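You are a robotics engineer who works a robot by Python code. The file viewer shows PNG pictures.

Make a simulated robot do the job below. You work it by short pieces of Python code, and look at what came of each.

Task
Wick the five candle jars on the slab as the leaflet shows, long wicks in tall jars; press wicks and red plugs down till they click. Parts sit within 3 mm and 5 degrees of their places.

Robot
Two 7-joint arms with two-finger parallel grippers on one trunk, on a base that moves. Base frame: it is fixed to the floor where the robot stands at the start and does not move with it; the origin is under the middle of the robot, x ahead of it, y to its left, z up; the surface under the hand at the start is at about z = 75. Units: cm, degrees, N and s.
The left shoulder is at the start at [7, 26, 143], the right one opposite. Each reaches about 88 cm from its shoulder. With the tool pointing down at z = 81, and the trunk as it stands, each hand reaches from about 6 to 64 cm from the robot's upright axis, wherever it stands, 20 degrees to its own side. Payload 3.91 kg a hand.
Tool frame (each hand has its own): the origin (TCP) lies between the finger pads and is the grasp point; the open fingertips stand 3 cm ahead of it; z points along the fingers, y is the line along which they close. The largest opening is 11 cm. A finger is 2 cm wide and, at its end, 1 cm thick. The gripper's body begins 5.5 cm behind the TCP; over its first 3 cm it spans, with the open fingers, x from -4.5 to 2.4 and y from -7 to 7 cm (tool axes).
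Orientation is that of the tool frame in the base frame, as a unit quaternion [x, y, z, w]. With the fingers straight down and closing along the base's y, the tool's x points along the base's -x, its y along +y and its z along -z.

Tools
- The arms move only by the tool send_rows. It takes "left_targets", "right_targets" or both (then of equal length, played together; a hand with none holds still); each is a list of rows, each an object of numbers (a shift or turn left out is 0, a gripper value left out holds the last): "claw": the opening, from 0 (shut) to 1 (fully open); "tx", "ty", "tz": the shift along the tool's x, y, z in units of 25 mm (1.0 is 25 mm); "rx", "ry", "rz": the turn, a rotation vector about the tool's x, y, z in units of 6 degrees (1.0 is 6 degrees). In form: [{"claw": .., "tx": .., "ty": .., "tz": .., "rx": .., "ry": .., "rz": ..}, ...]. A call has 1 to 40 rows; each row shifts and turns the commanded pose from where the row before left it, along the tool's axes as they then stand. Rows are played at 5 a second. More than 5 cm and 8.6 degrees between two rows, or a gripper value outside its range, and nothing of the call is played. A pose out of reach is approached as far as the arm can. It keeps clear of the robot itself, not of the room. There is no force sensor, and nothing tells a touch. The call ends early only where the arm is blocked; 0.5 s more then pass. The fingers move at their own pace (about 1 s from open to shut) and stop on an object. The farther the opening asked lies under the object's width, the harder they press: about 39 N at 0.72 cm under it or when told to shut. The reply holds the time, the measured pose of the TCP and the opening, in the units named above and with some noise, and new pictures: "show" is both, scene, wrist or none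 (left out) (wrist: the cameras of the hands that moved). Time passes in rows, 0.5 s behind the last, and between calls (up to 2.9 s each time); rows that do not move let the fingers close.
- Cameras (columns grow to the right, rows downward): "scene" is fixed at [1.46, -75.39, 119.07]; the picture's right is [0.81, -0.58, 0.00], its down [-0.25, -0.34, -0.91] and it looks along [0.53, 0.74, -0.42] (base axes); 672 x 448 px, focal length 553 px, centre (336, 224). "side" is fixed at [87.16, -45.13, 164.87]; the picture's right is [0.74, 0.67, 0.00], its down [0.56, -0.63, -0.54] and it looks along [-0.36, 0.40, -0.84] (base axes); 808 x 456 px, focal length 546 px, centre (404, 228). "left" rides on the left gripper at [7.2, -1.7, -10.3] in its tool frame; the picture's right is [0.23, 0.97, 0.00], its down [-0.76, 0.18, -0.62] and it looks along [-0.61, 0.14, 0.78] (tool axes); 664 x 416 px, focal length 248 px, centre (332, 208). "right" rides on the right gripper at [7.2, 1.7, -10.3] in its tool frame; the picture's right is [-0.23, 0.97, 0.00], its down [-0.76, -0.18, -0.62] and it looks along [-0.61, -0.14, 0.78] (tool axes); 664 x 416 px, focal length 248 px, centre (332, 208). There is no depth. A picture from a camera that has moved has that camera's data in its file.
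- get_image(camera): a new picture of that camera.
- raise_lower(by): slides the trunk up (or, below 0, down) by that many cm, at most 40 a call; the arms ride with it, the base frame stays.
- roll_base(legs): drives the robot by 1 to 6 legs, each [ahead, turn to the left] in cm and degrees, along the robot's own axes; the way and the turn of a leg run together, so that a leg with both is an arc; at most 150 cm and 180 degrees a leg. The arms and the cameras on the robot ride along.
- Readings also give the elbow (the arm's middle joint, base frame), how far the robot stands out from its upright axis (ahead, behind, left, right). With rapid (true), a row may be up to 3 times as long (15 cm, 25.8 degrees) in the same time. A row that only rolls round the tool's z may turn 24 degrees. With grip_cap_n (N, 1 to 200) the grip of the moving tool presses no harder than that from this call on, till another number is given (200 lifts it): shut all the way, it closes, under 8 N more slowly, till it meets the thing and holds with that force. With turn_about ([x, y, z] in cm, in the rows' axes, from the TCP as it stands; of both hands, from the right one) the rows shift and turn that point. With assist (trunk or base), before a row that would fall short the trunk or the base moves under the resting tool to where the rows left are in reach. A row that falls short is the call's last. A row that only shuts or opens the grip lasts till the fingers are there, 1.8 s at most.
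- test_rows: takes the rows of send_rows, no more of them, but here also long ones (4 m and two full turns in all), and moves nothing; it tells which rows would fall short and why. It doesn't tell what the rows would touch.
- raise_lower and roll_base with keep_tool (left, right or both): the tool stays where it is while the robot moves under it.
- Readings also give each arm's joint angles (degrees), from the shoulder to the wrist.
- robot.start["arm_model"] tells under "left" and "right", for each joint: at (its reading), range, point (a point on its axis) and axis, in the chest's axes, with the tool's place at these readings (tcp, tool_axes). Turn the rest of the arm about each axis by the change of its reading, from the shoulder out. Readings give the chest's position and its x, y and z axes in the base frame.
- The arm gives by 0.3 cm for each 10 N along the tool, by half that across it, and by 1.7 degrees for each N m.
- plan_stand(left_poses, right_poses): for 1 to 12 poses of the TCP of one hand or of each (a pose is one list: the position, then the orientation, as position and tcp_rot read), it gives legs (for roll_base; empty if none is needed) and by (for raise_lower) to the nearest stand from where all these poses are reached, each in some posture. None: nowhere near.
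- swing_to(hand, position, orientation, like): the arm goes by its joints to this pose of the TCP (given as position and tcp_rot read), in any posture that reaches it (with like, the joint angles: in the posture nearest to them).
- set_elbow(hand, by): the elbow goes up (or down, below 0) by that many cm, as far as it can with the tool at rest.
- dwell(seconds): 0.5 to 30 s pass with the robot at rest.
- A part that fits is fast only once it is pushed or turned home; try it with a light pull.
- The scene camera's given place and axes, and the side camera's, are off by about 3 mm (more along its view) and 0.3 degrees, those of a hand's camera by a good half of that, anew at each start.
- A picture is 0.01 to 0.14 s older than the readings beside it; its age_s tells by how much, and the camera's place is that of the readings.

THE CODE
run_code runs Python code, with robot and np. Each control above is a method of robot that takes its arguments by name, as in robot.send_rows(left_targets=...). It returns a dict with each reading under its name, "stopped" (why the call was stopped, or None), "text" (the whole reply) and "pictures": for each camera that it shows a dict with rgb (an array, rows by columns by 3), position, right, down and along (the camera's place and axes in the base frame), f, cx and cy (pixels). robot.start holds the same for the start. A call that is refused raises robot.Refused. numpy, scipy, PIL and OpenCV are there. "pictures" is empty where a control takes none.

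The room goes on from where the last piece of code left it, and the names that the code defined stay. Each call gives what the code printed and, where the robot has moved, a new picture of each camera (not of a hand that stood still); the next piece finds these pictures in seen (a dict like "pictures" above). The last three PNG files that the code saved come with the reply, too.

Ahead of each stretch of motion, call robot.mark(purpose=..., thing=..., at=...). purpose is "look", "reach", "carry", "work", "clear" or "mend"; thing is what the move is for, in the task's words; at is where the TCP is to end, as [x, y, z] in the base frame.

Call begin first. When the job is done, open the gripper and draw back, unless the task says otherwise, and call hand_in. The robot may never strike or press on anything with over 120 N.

Request:
begin()

```text
The code runs in /workdir/runs/start0.
time_s: 0.0
left_position: [60.72, 17.46, 104.67]
left_tcp_rot: [0.0, 1.0, 0.0, 0.002]
left_gripper_width: 10.99
left_joint angles: [36.9, -10.2, 4.5, 74.6, -29.3, -114.1, 29.6]
left_elbow: [31.65, 19.47, 114.75]
right_position: [50.05, -28.54, 104.4]
right_tcp_rot: [0.001, 1.0, -0.001, 0.001]
right_gripper_width: 11.02
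right_joint angles: [73.3, 40.9, -88.6, 97.0, -81.4, -13.3, 144.8]
right_elbow: [36.31, -48.36, 134.28]
trunk travel left (down, up): [-94.0, 0.0]
robot x, y, heading: [-0.1, -0.11, 0.1]
stands out: [66.0, 28.4, 34.4, 53.8]
chest position: [0.03, 1.65, 143.17]
chest axes: [[1.0, 0.0, 0.0001], [0.0, 0.9999, -0.0118], [-0.0001, 0.0118, 0.9999]]
at 0 s; pictures: scene, right, left, side
```

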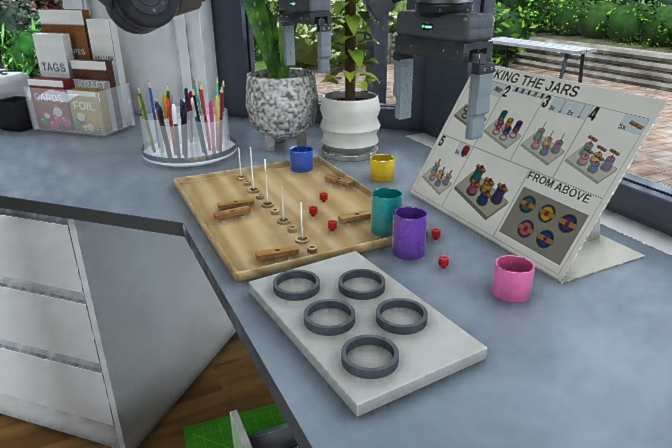

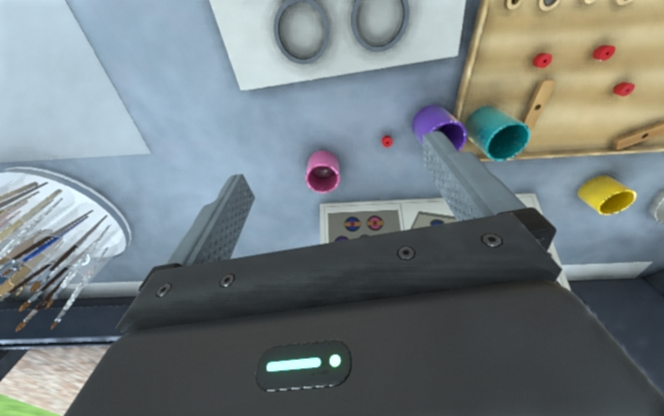

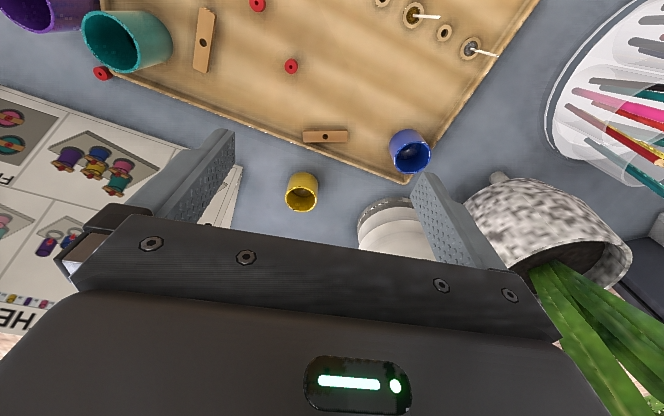

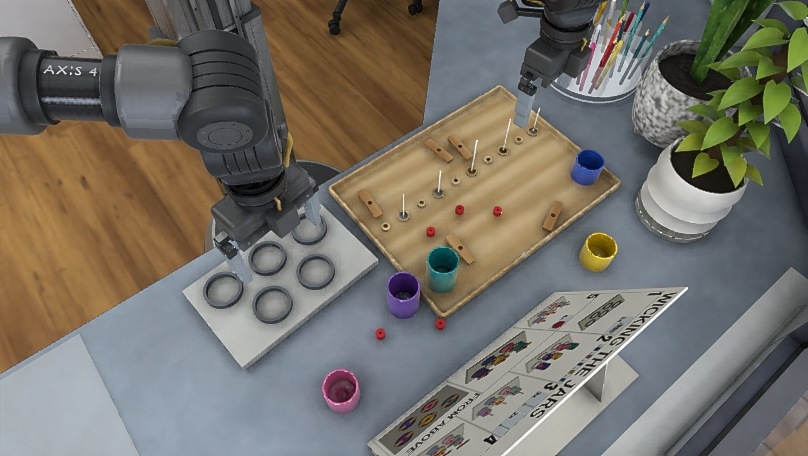

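```python
from PIL import Image
import cv2, os
print(robot.start.keys())
P=robot.start['pictures']
for k,v in P.items():
    print(k,{a:(b if a!='rgb' else b.shape) for a,b in v.items()})
print(robot.start['arm_model'])
def crop(im,box,s,name):
    x0,y0,x1,y1=box
    c=cv2.resize(np.ascontiguousarray(im[y0:y1,x0:x1]),None,fx=s,fy=s,interpolation=cv2.INTER_CUBIC)
    Image.fromarray(c).save(name)
crop(P['scene']['rgb'],(400,50,672,290),4.5,'a.png')
crop(P['scene']['rgb'],(160,130,460,300),4.5,'b.png')
crop(P['side']['rgb'],(320,70,640,350),4,'c.png')
```

```text
dict_keys(['stopped', 'text', 'time_s', 'left_position', 'left_tcp_rot', 'left_gripper_width', 'left_joint angles', 'left_elbow', 'right_position', 'right_tcp_rot', 'right_gripper_width', 'right_joint angles', 'right_elbow', 'trunk travel left (down, up)', 'robot x, y, heading', 'stands out', 'chest position', 'chest axes', 'pictures', 'arm_model'])
scene {'position': array([  1.46, -75.39, 119.07]), 'right': array([ 0.8124, -0.5831,  0.    ]), 'down': array([-0.2455, -0.342 , -0.9071]), 'along': array([ 0.5289,  0.7369, -0.421 ]), 'f': 552.7, 'cx': 336.0, 'cy': 224.0, 'age_s': 0.024, 'rgb': (448, 672, 3)}
right {'position': array([ 42.68, -26.63, 114.75]), 'right': array([ 0.2265,  0.974 , -0.0038]), 'down': array([ 0.7602, -0.1744,  0.6258]), 'along': array([ 0.6089, -0.1447, -0.7799]), 'f': 247.9, 'cx': 332.0, 'cy': 208.0, 'age_s': 0.016, 'rgb': (416, 664, 3)}
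left {'position': array([ 53.53,  15.82, 114.8 ]), 'right': array([-0.2275,  0.9738, -0.0016]), 'down': array([0.7594, 0.1784, 0.6256]), 'along': array([ 0.6096,  0.141 , -0.7802]), 'f': 247.9, 'cx': 332.0, 'cy': 208.0, 'age_s': 0.028, 'rgb': (416, 664, 3)}
side {'position': array([ 87.16, -45.13, 164.87]), 'right': array([0.7427, 0.6696, 0.    ]), 'down': array([ 0.5645, -0.6262, -0.5378]), 'along': array([-0.3601,  0.3995, -0.8431]), 'f': 545.5, 'cx': 404.0, 'cy': 228.0, 'age_s': 0.044, 'rgb': (456, 808, 3)}
{'left': {'at': [36.86, -10.21, 4.5, 74.64, -29.28, -114.08, 29.6], 'range': [[-66.0, 170.0], [-23.0, 147.0], [-147.0, 147.0], [2.0, 144.0], [-84.0, 84.0], [-115.0, 115.0], [-172.0, 172.0]], 'point': [[7.01, 17.1, 0.07], [7.01, 24.33, 0.16], [13.72, 22.43, -8.8], [31.85, 18.19, -27.89], [54.62, 18.18, -22.44], [60.77, 14.61, -19.35], [60.78, 14.73, -24.85]], 'axis': [[0.0, -0.9999, -0.0118], [0.8001, -0.0071, 0.5998], [-0.5903, 0.168, 0.7895], [-0.0432, -0.9833, 0.177], [-0.3557, 0.1806, 0.917], [-0.4942, -0.8691, -0.0205], [-0.0011, -0.023, 0.9997]], 'slides': [False, False, False, False, False, False, False], 'tcp': [60.79, 15.04, -38.34], 'tool_axes': [[-1.0, 0.0003, -0.0011], [0.0002, 0.9997, 0.023], [0.0011, 0.023, -0.9997]]}, 'right': {'at': [73.33, 40.94, -88.61, 97.02, -81.39, -13.33, 144.85], 'range': [[-66.0, 170.0], [-23.0, 147.0], [-147.0, 147.0], [2.0, 144.0], [-84.0, 84.0], [-115.0, 115.0], [-172.0, 172.0]], 'point': [[7.01, -20.46, -0.37], [7.01, -27.69, -0.45], [15.23, -35.1, -3.0], [36.36, -50.04, -9.43], [51.39, -32.48, -13.13], [49.94, -31.28, -20.65], [49.95, -31.16, -26.15]], 'axis': [[0.0, -0.9999, -0.0118], [-0.2869, 0.0113, -0.9579], [0.7236, -0.6527, -0.2244], [0.2716, -0.0297, 0.962], [0.7958, -0.5552, -0.2418], [0.5759, 0.8173, 0.0183], [0.0011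, 0.0216, -0.9998]], 'slides': [False, False, False, False, False, False, False], 'tcp': [49.96, -30.87, -39.65], 'tool_axes': [[-1.0, 0.0001, -0.0011], [0.0001, 0.9998, 0.0216], [0.0011, 0.0216, -0.9998]]}}
at 0 s; pictures: a.png, b.png, c.png
```

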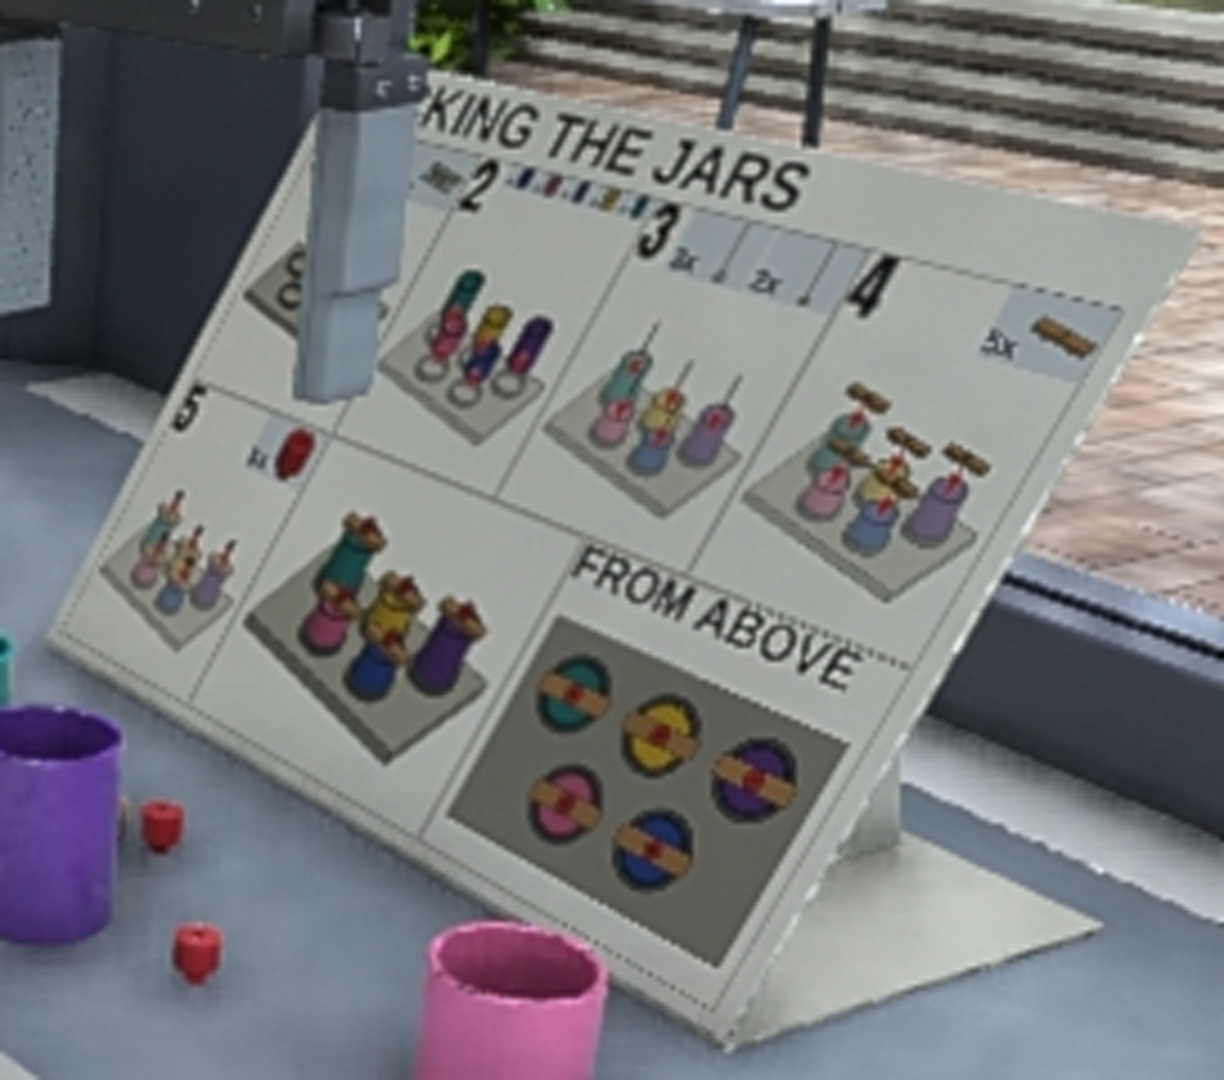

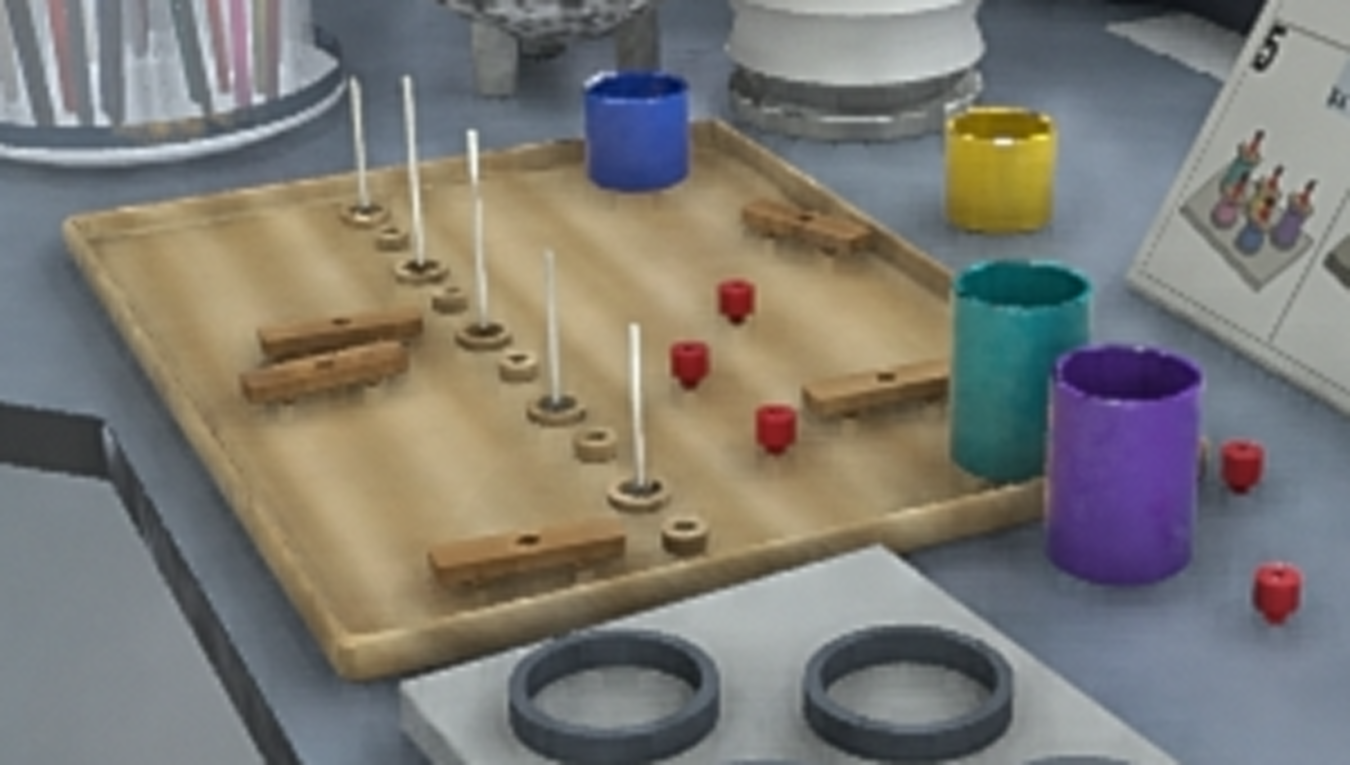

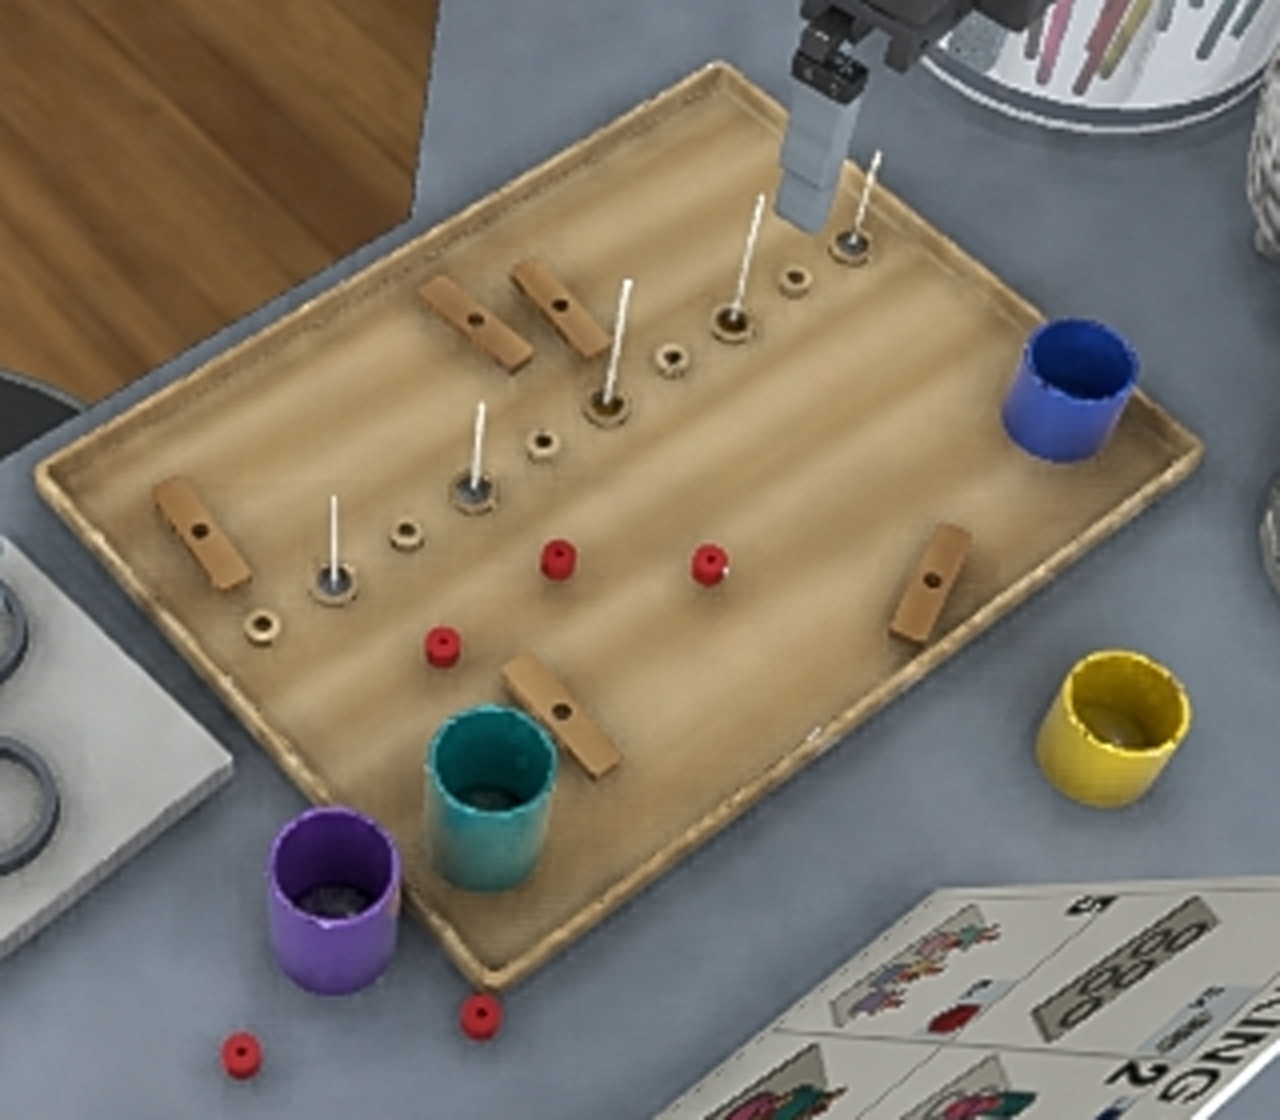

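```python
def grab(cam,n=6):
    ims=[];
    for i in range(n):
        r=robot.get_image(camera=cam)
        p=r['pictures'][cam]
        ims.append(p['rgb'].astype(np.float32))
    p=dict(p); p['rgb']=np.clip(np.mean(ims,0)+0.5,0,255).astype(np.uint8)
    p['f32']=np.mean(ims,0)
    return p,r
A={}
for c in ['scene','side','left','right']:
    A[c],r=grab(c,8)
print(r['text'])
A0=dict(A)
im=A['scene']['rgb']
src=np.float32([[400+345/4.5,50+60/4.5],[400+1200/4.5,50+232/4.5],[400+728/4.5,50+1045/4.5],[400+48/4.5,50+640/4.5]])
dst=np.float32([[0,0],[1500,0],[1500,1060],[0,1060]])
H=cv2.getPerspectiveTransform(src,dst)
Image.fromarray(cv2.warpPerspective(im,H,(1500,1060),flags=cv2.INTER_CUBIC)).save('a.png')
crop(A['side']['rgb'],(360,270,700,456),4.2,'b.png')
crop(A['left']['rgb'],(0,0,520,310),2.8,'c.png')
```

```text
taken
at 0 s; pictures: a.png, b.png, c.png
```

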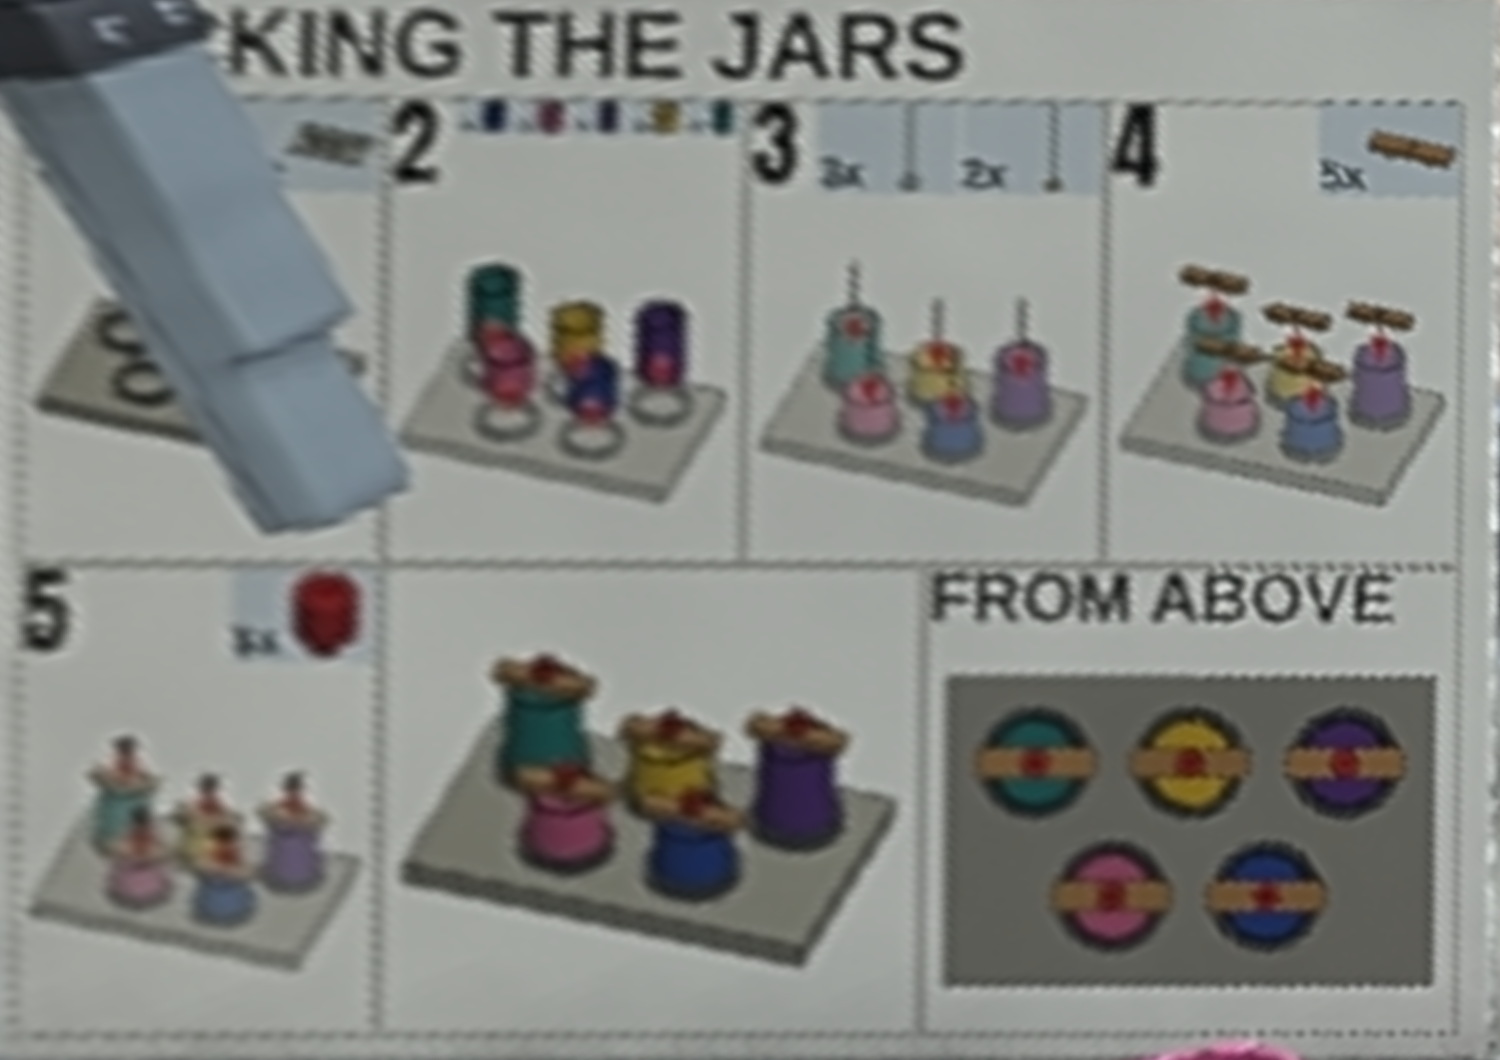

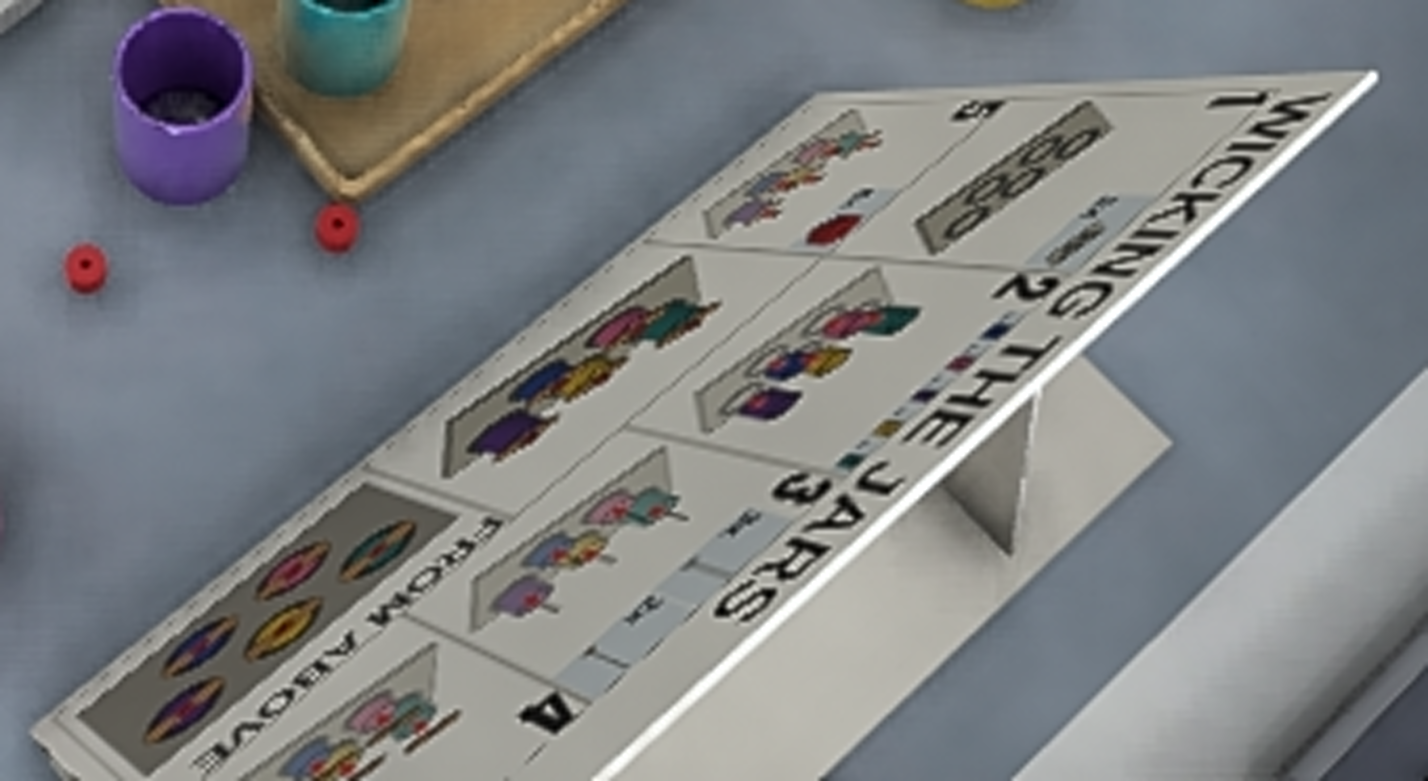

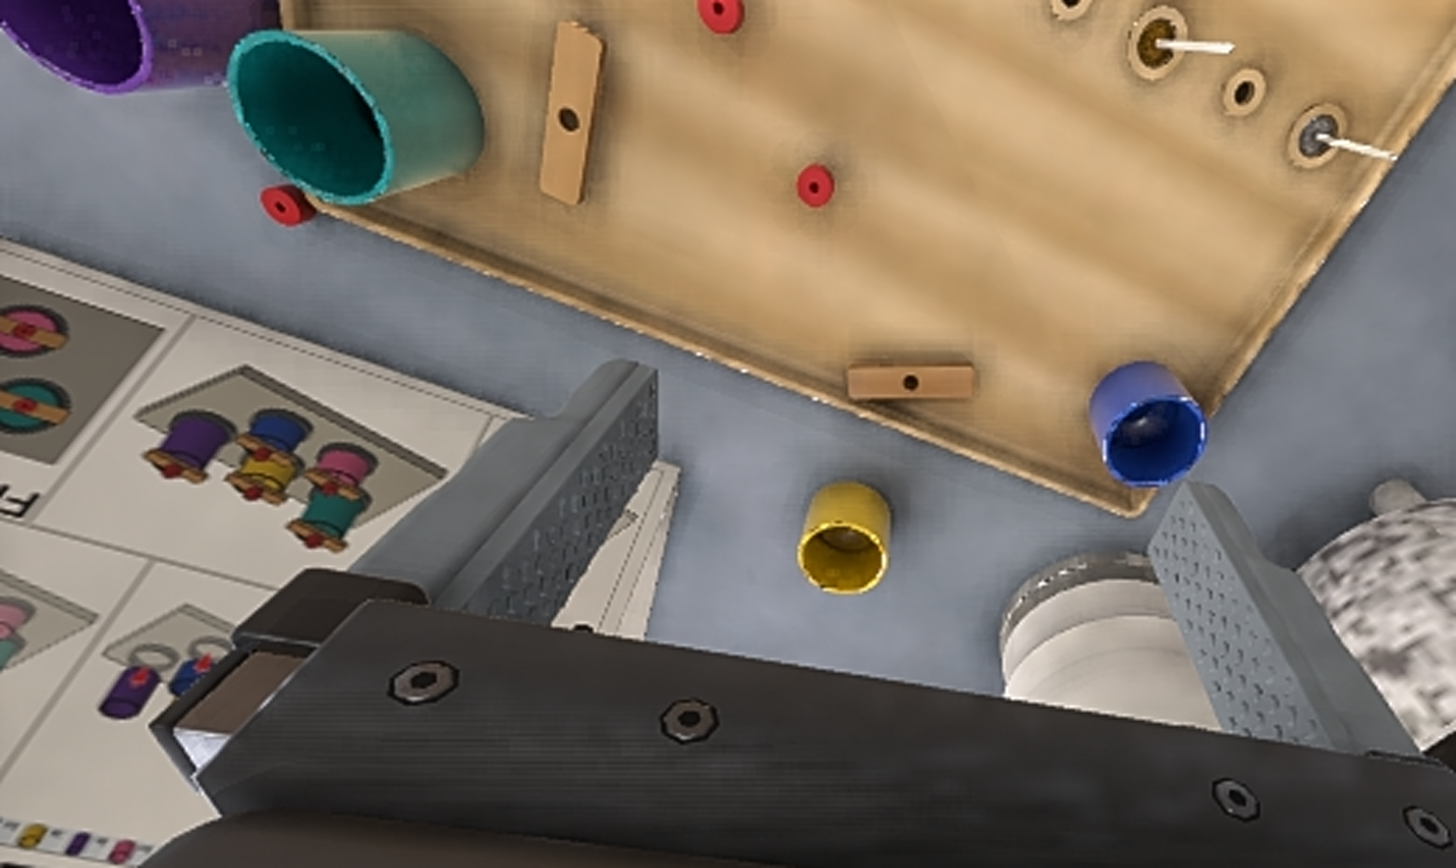

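```python
from scipy.spatial.transform import Rotation as Rot
np.set_printoptions(precision=2,suppress=True,linewidth=150)
def ray(p,u,v):
    d=p['along']+p['right']*(u-p['cx'])/p['f']+p['down']*(v-p['cy'])/p['f']
    return np.array(p['position'],float),d/np.linalg.norm(d)
def onz(p,u,v,z):
    o,d=ray(p,u,v); return o+d*(z-o[2])/d[2]
def proj(p,X):
    X=np.asarray(X,float)-p['position']
    z=X@p['along']
    return np.stack([p['cx']+p['f']*(X@p['right'])/z,p['cy']+p['f']*(X@p['down'])/z],-1)
def tri(obs):
    M=np.zeros((3,3));b=np.zeros(3)
    for p,u,v in obs:
        o,d=ray(p,u,v);Q=np.eye(3)-np.outer(d,d);M+=Q;b+=Q@o
    X=np.linalg.solve(M,b)
    return X,[np.round(proj(p,X)-[u,v],1) for p,u,v in obs]
def zoom(p,box,s,name,grid=10,pts=None,lines=None):
    im=p['rgb'] if isinstance(p,dict) else p
    x0,y0,x1,y1=[int(b) for b in box]
    x0=max(x0,0);y0=max(y0,0);x1=min(x1,im.shape[1]);y1=min(y1,im.shape[0])
    c=cv2.resize(np.ascontiguousarray(im[y0:y1,x0:x1]),None,fx=s,fy=s,interpolation=cv2.INTER_CUBIC)
    # continuous coords: pixel i covers [i,i+1)
    if grid:
        for x in range((x0//grid+1)*grid,x1,grid):
            X=int((x-x0)*s); cv2.line(c,(X,0),(X,8),(255,255,0),1); cv2.putText(c,str(x),(X-12,20),0,0.38,(255,255,0),1)
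        for y in range((y0//grid+1)*grid,y1,grid):
            Y=int((y-y0)*s); cv2.line(c,(0,Y),(8,Y),(255,255,0),1); cv2.putText(c,str(y),(10,Y+4),0,0.38,(255,255,0),1)
    if pts is not None:
        for u,v in np.reshape(pts,(-1,2)):
            cv2.drawMarker(c,(int(round((u-x0)*s-.5)),int(round((v-y0)*s-.5))),(0,255,0),cv2.MARKER_CROSS,9,1)
    if lines is not None:
        for L in lines:
            q=((np.asarray(L)-[x0,y0])*s-.5)*16
            cv2.polylines(c,[q.astype(np.int32)],False,(0,255,0),1,cv2.LINE_AA,4)
    if name: Image.fromarray(c).save(name)
    return c
zoom(A['scene'],(240,240,500,420),5.5,'a.png')
zoom(A['side'],(170,200,400,380),6,'b.png')
zoom(A['right'],(200,0,664,230),3.2,'c.png',grid=20)
```

```text
at 0 s; pictures: a.png, b.png, c.png
```

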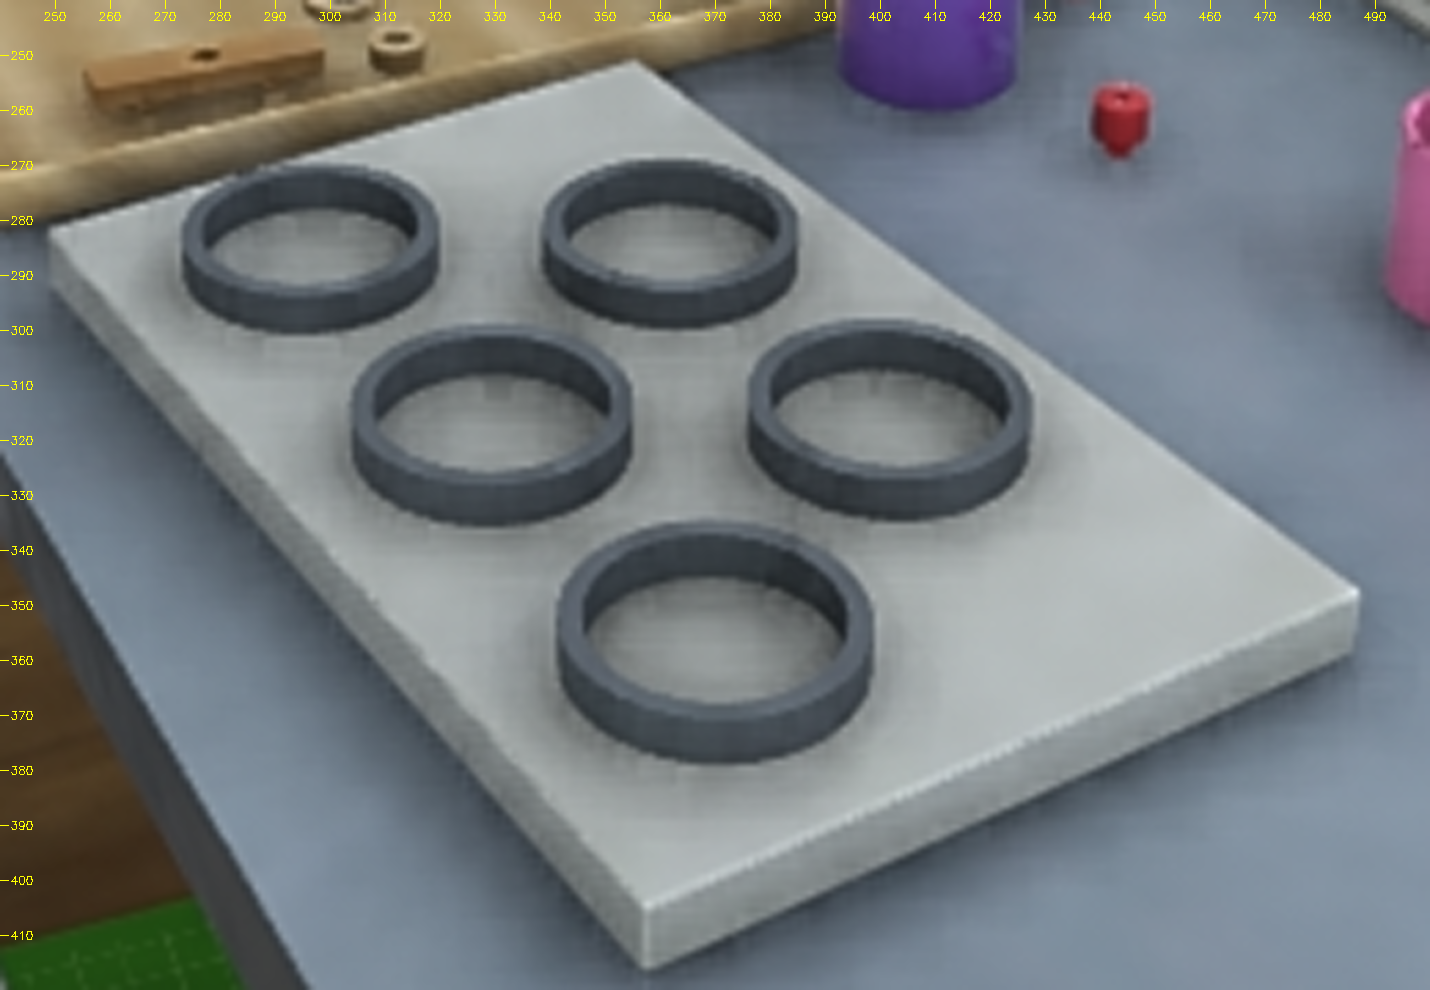

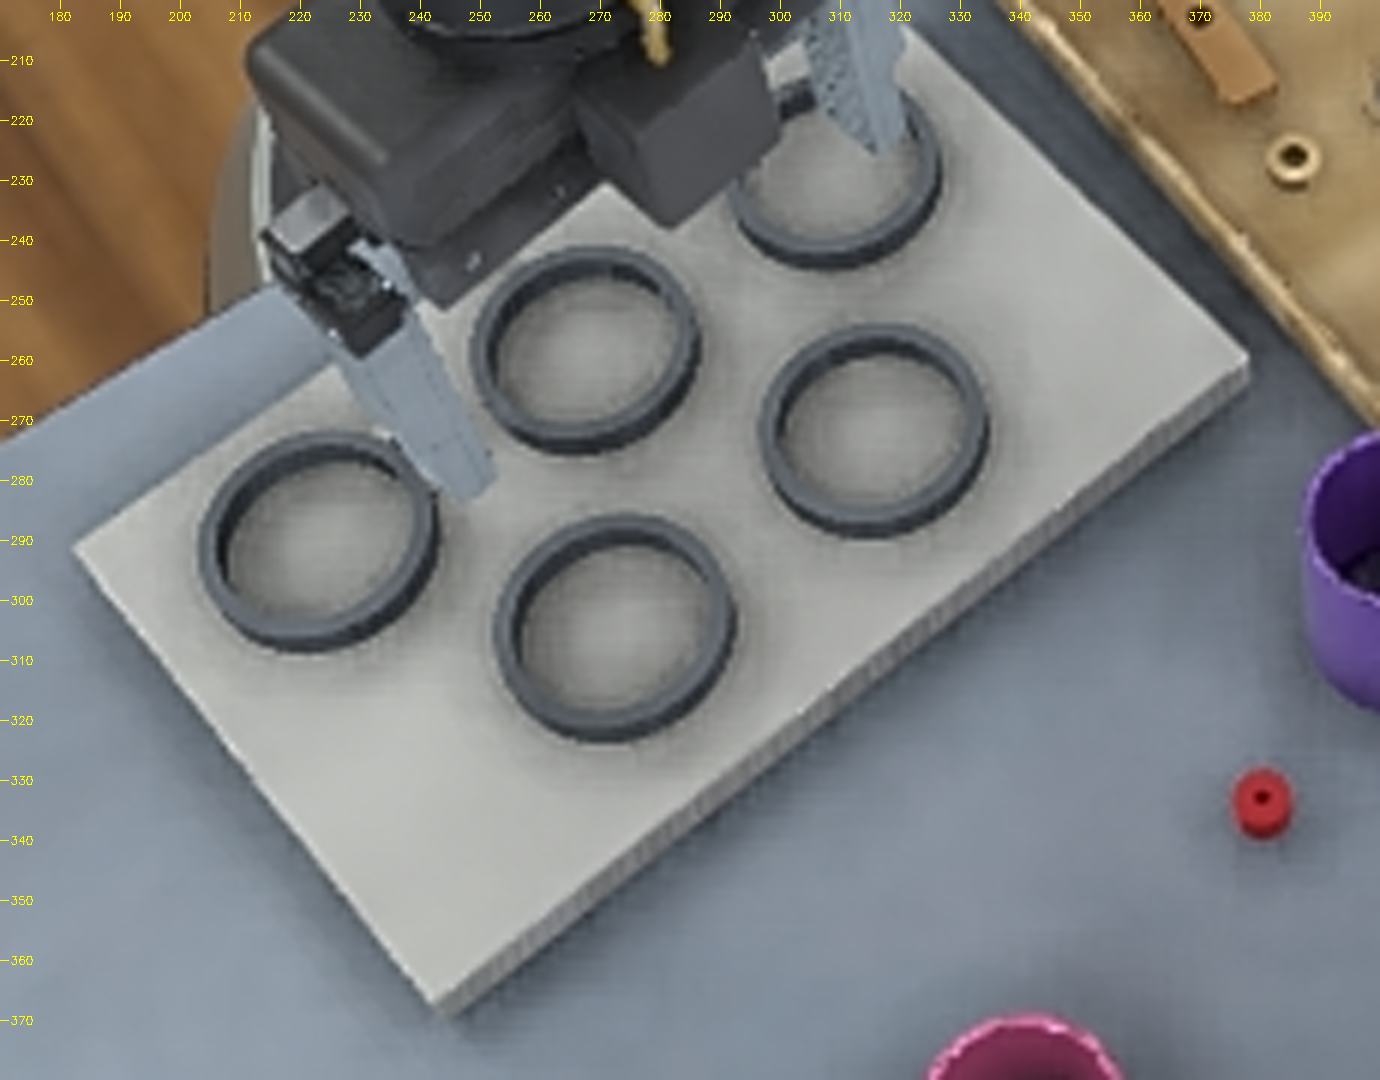

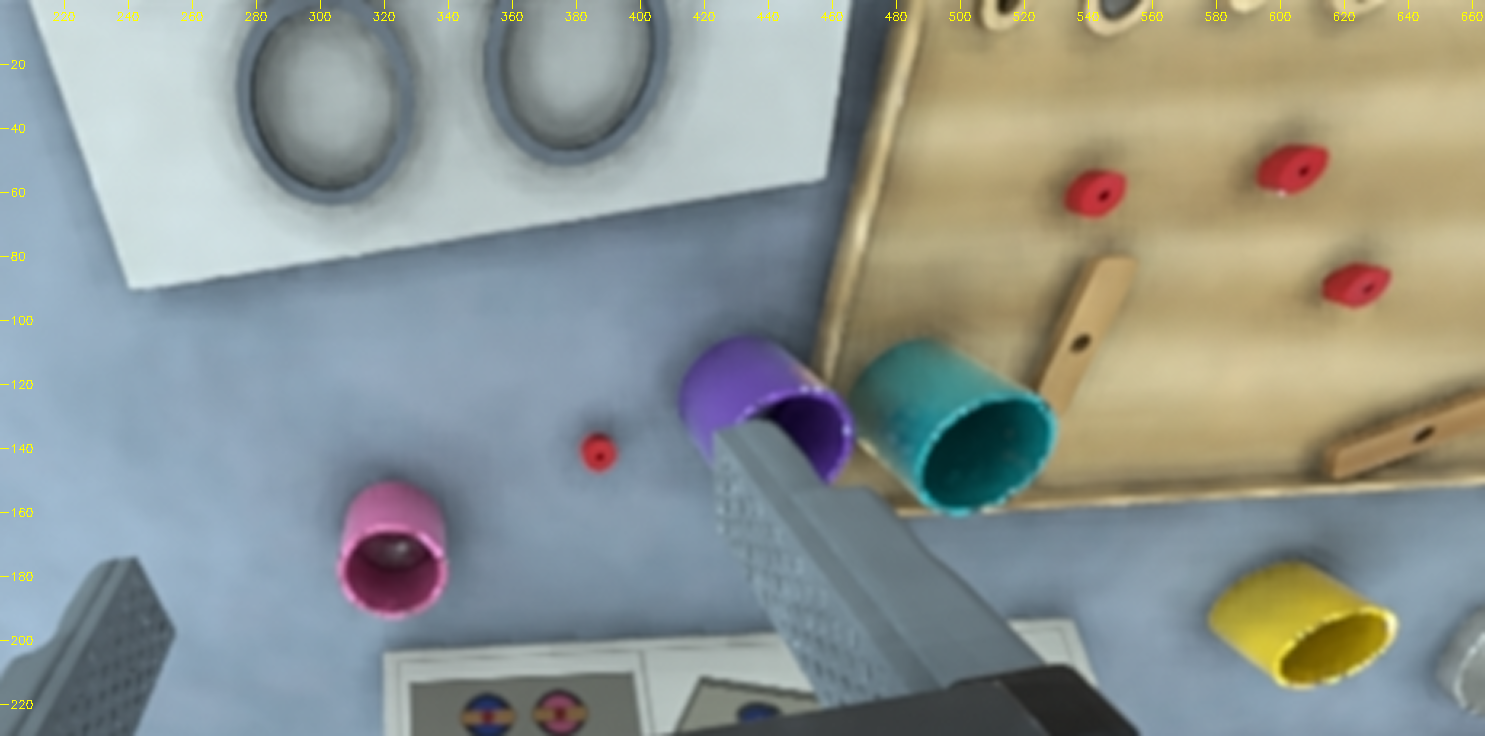

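```python
zoom(A['scene'],(200,135,380,275),8,'a.png')
zoom(A['side'],(350,95,570,265),6.5,'b.png')
zoom(A['scene'],(360,140,550,310),7,'c.png')
```

```text
at 0 s; pictures: a.png, b.png, c.png
```

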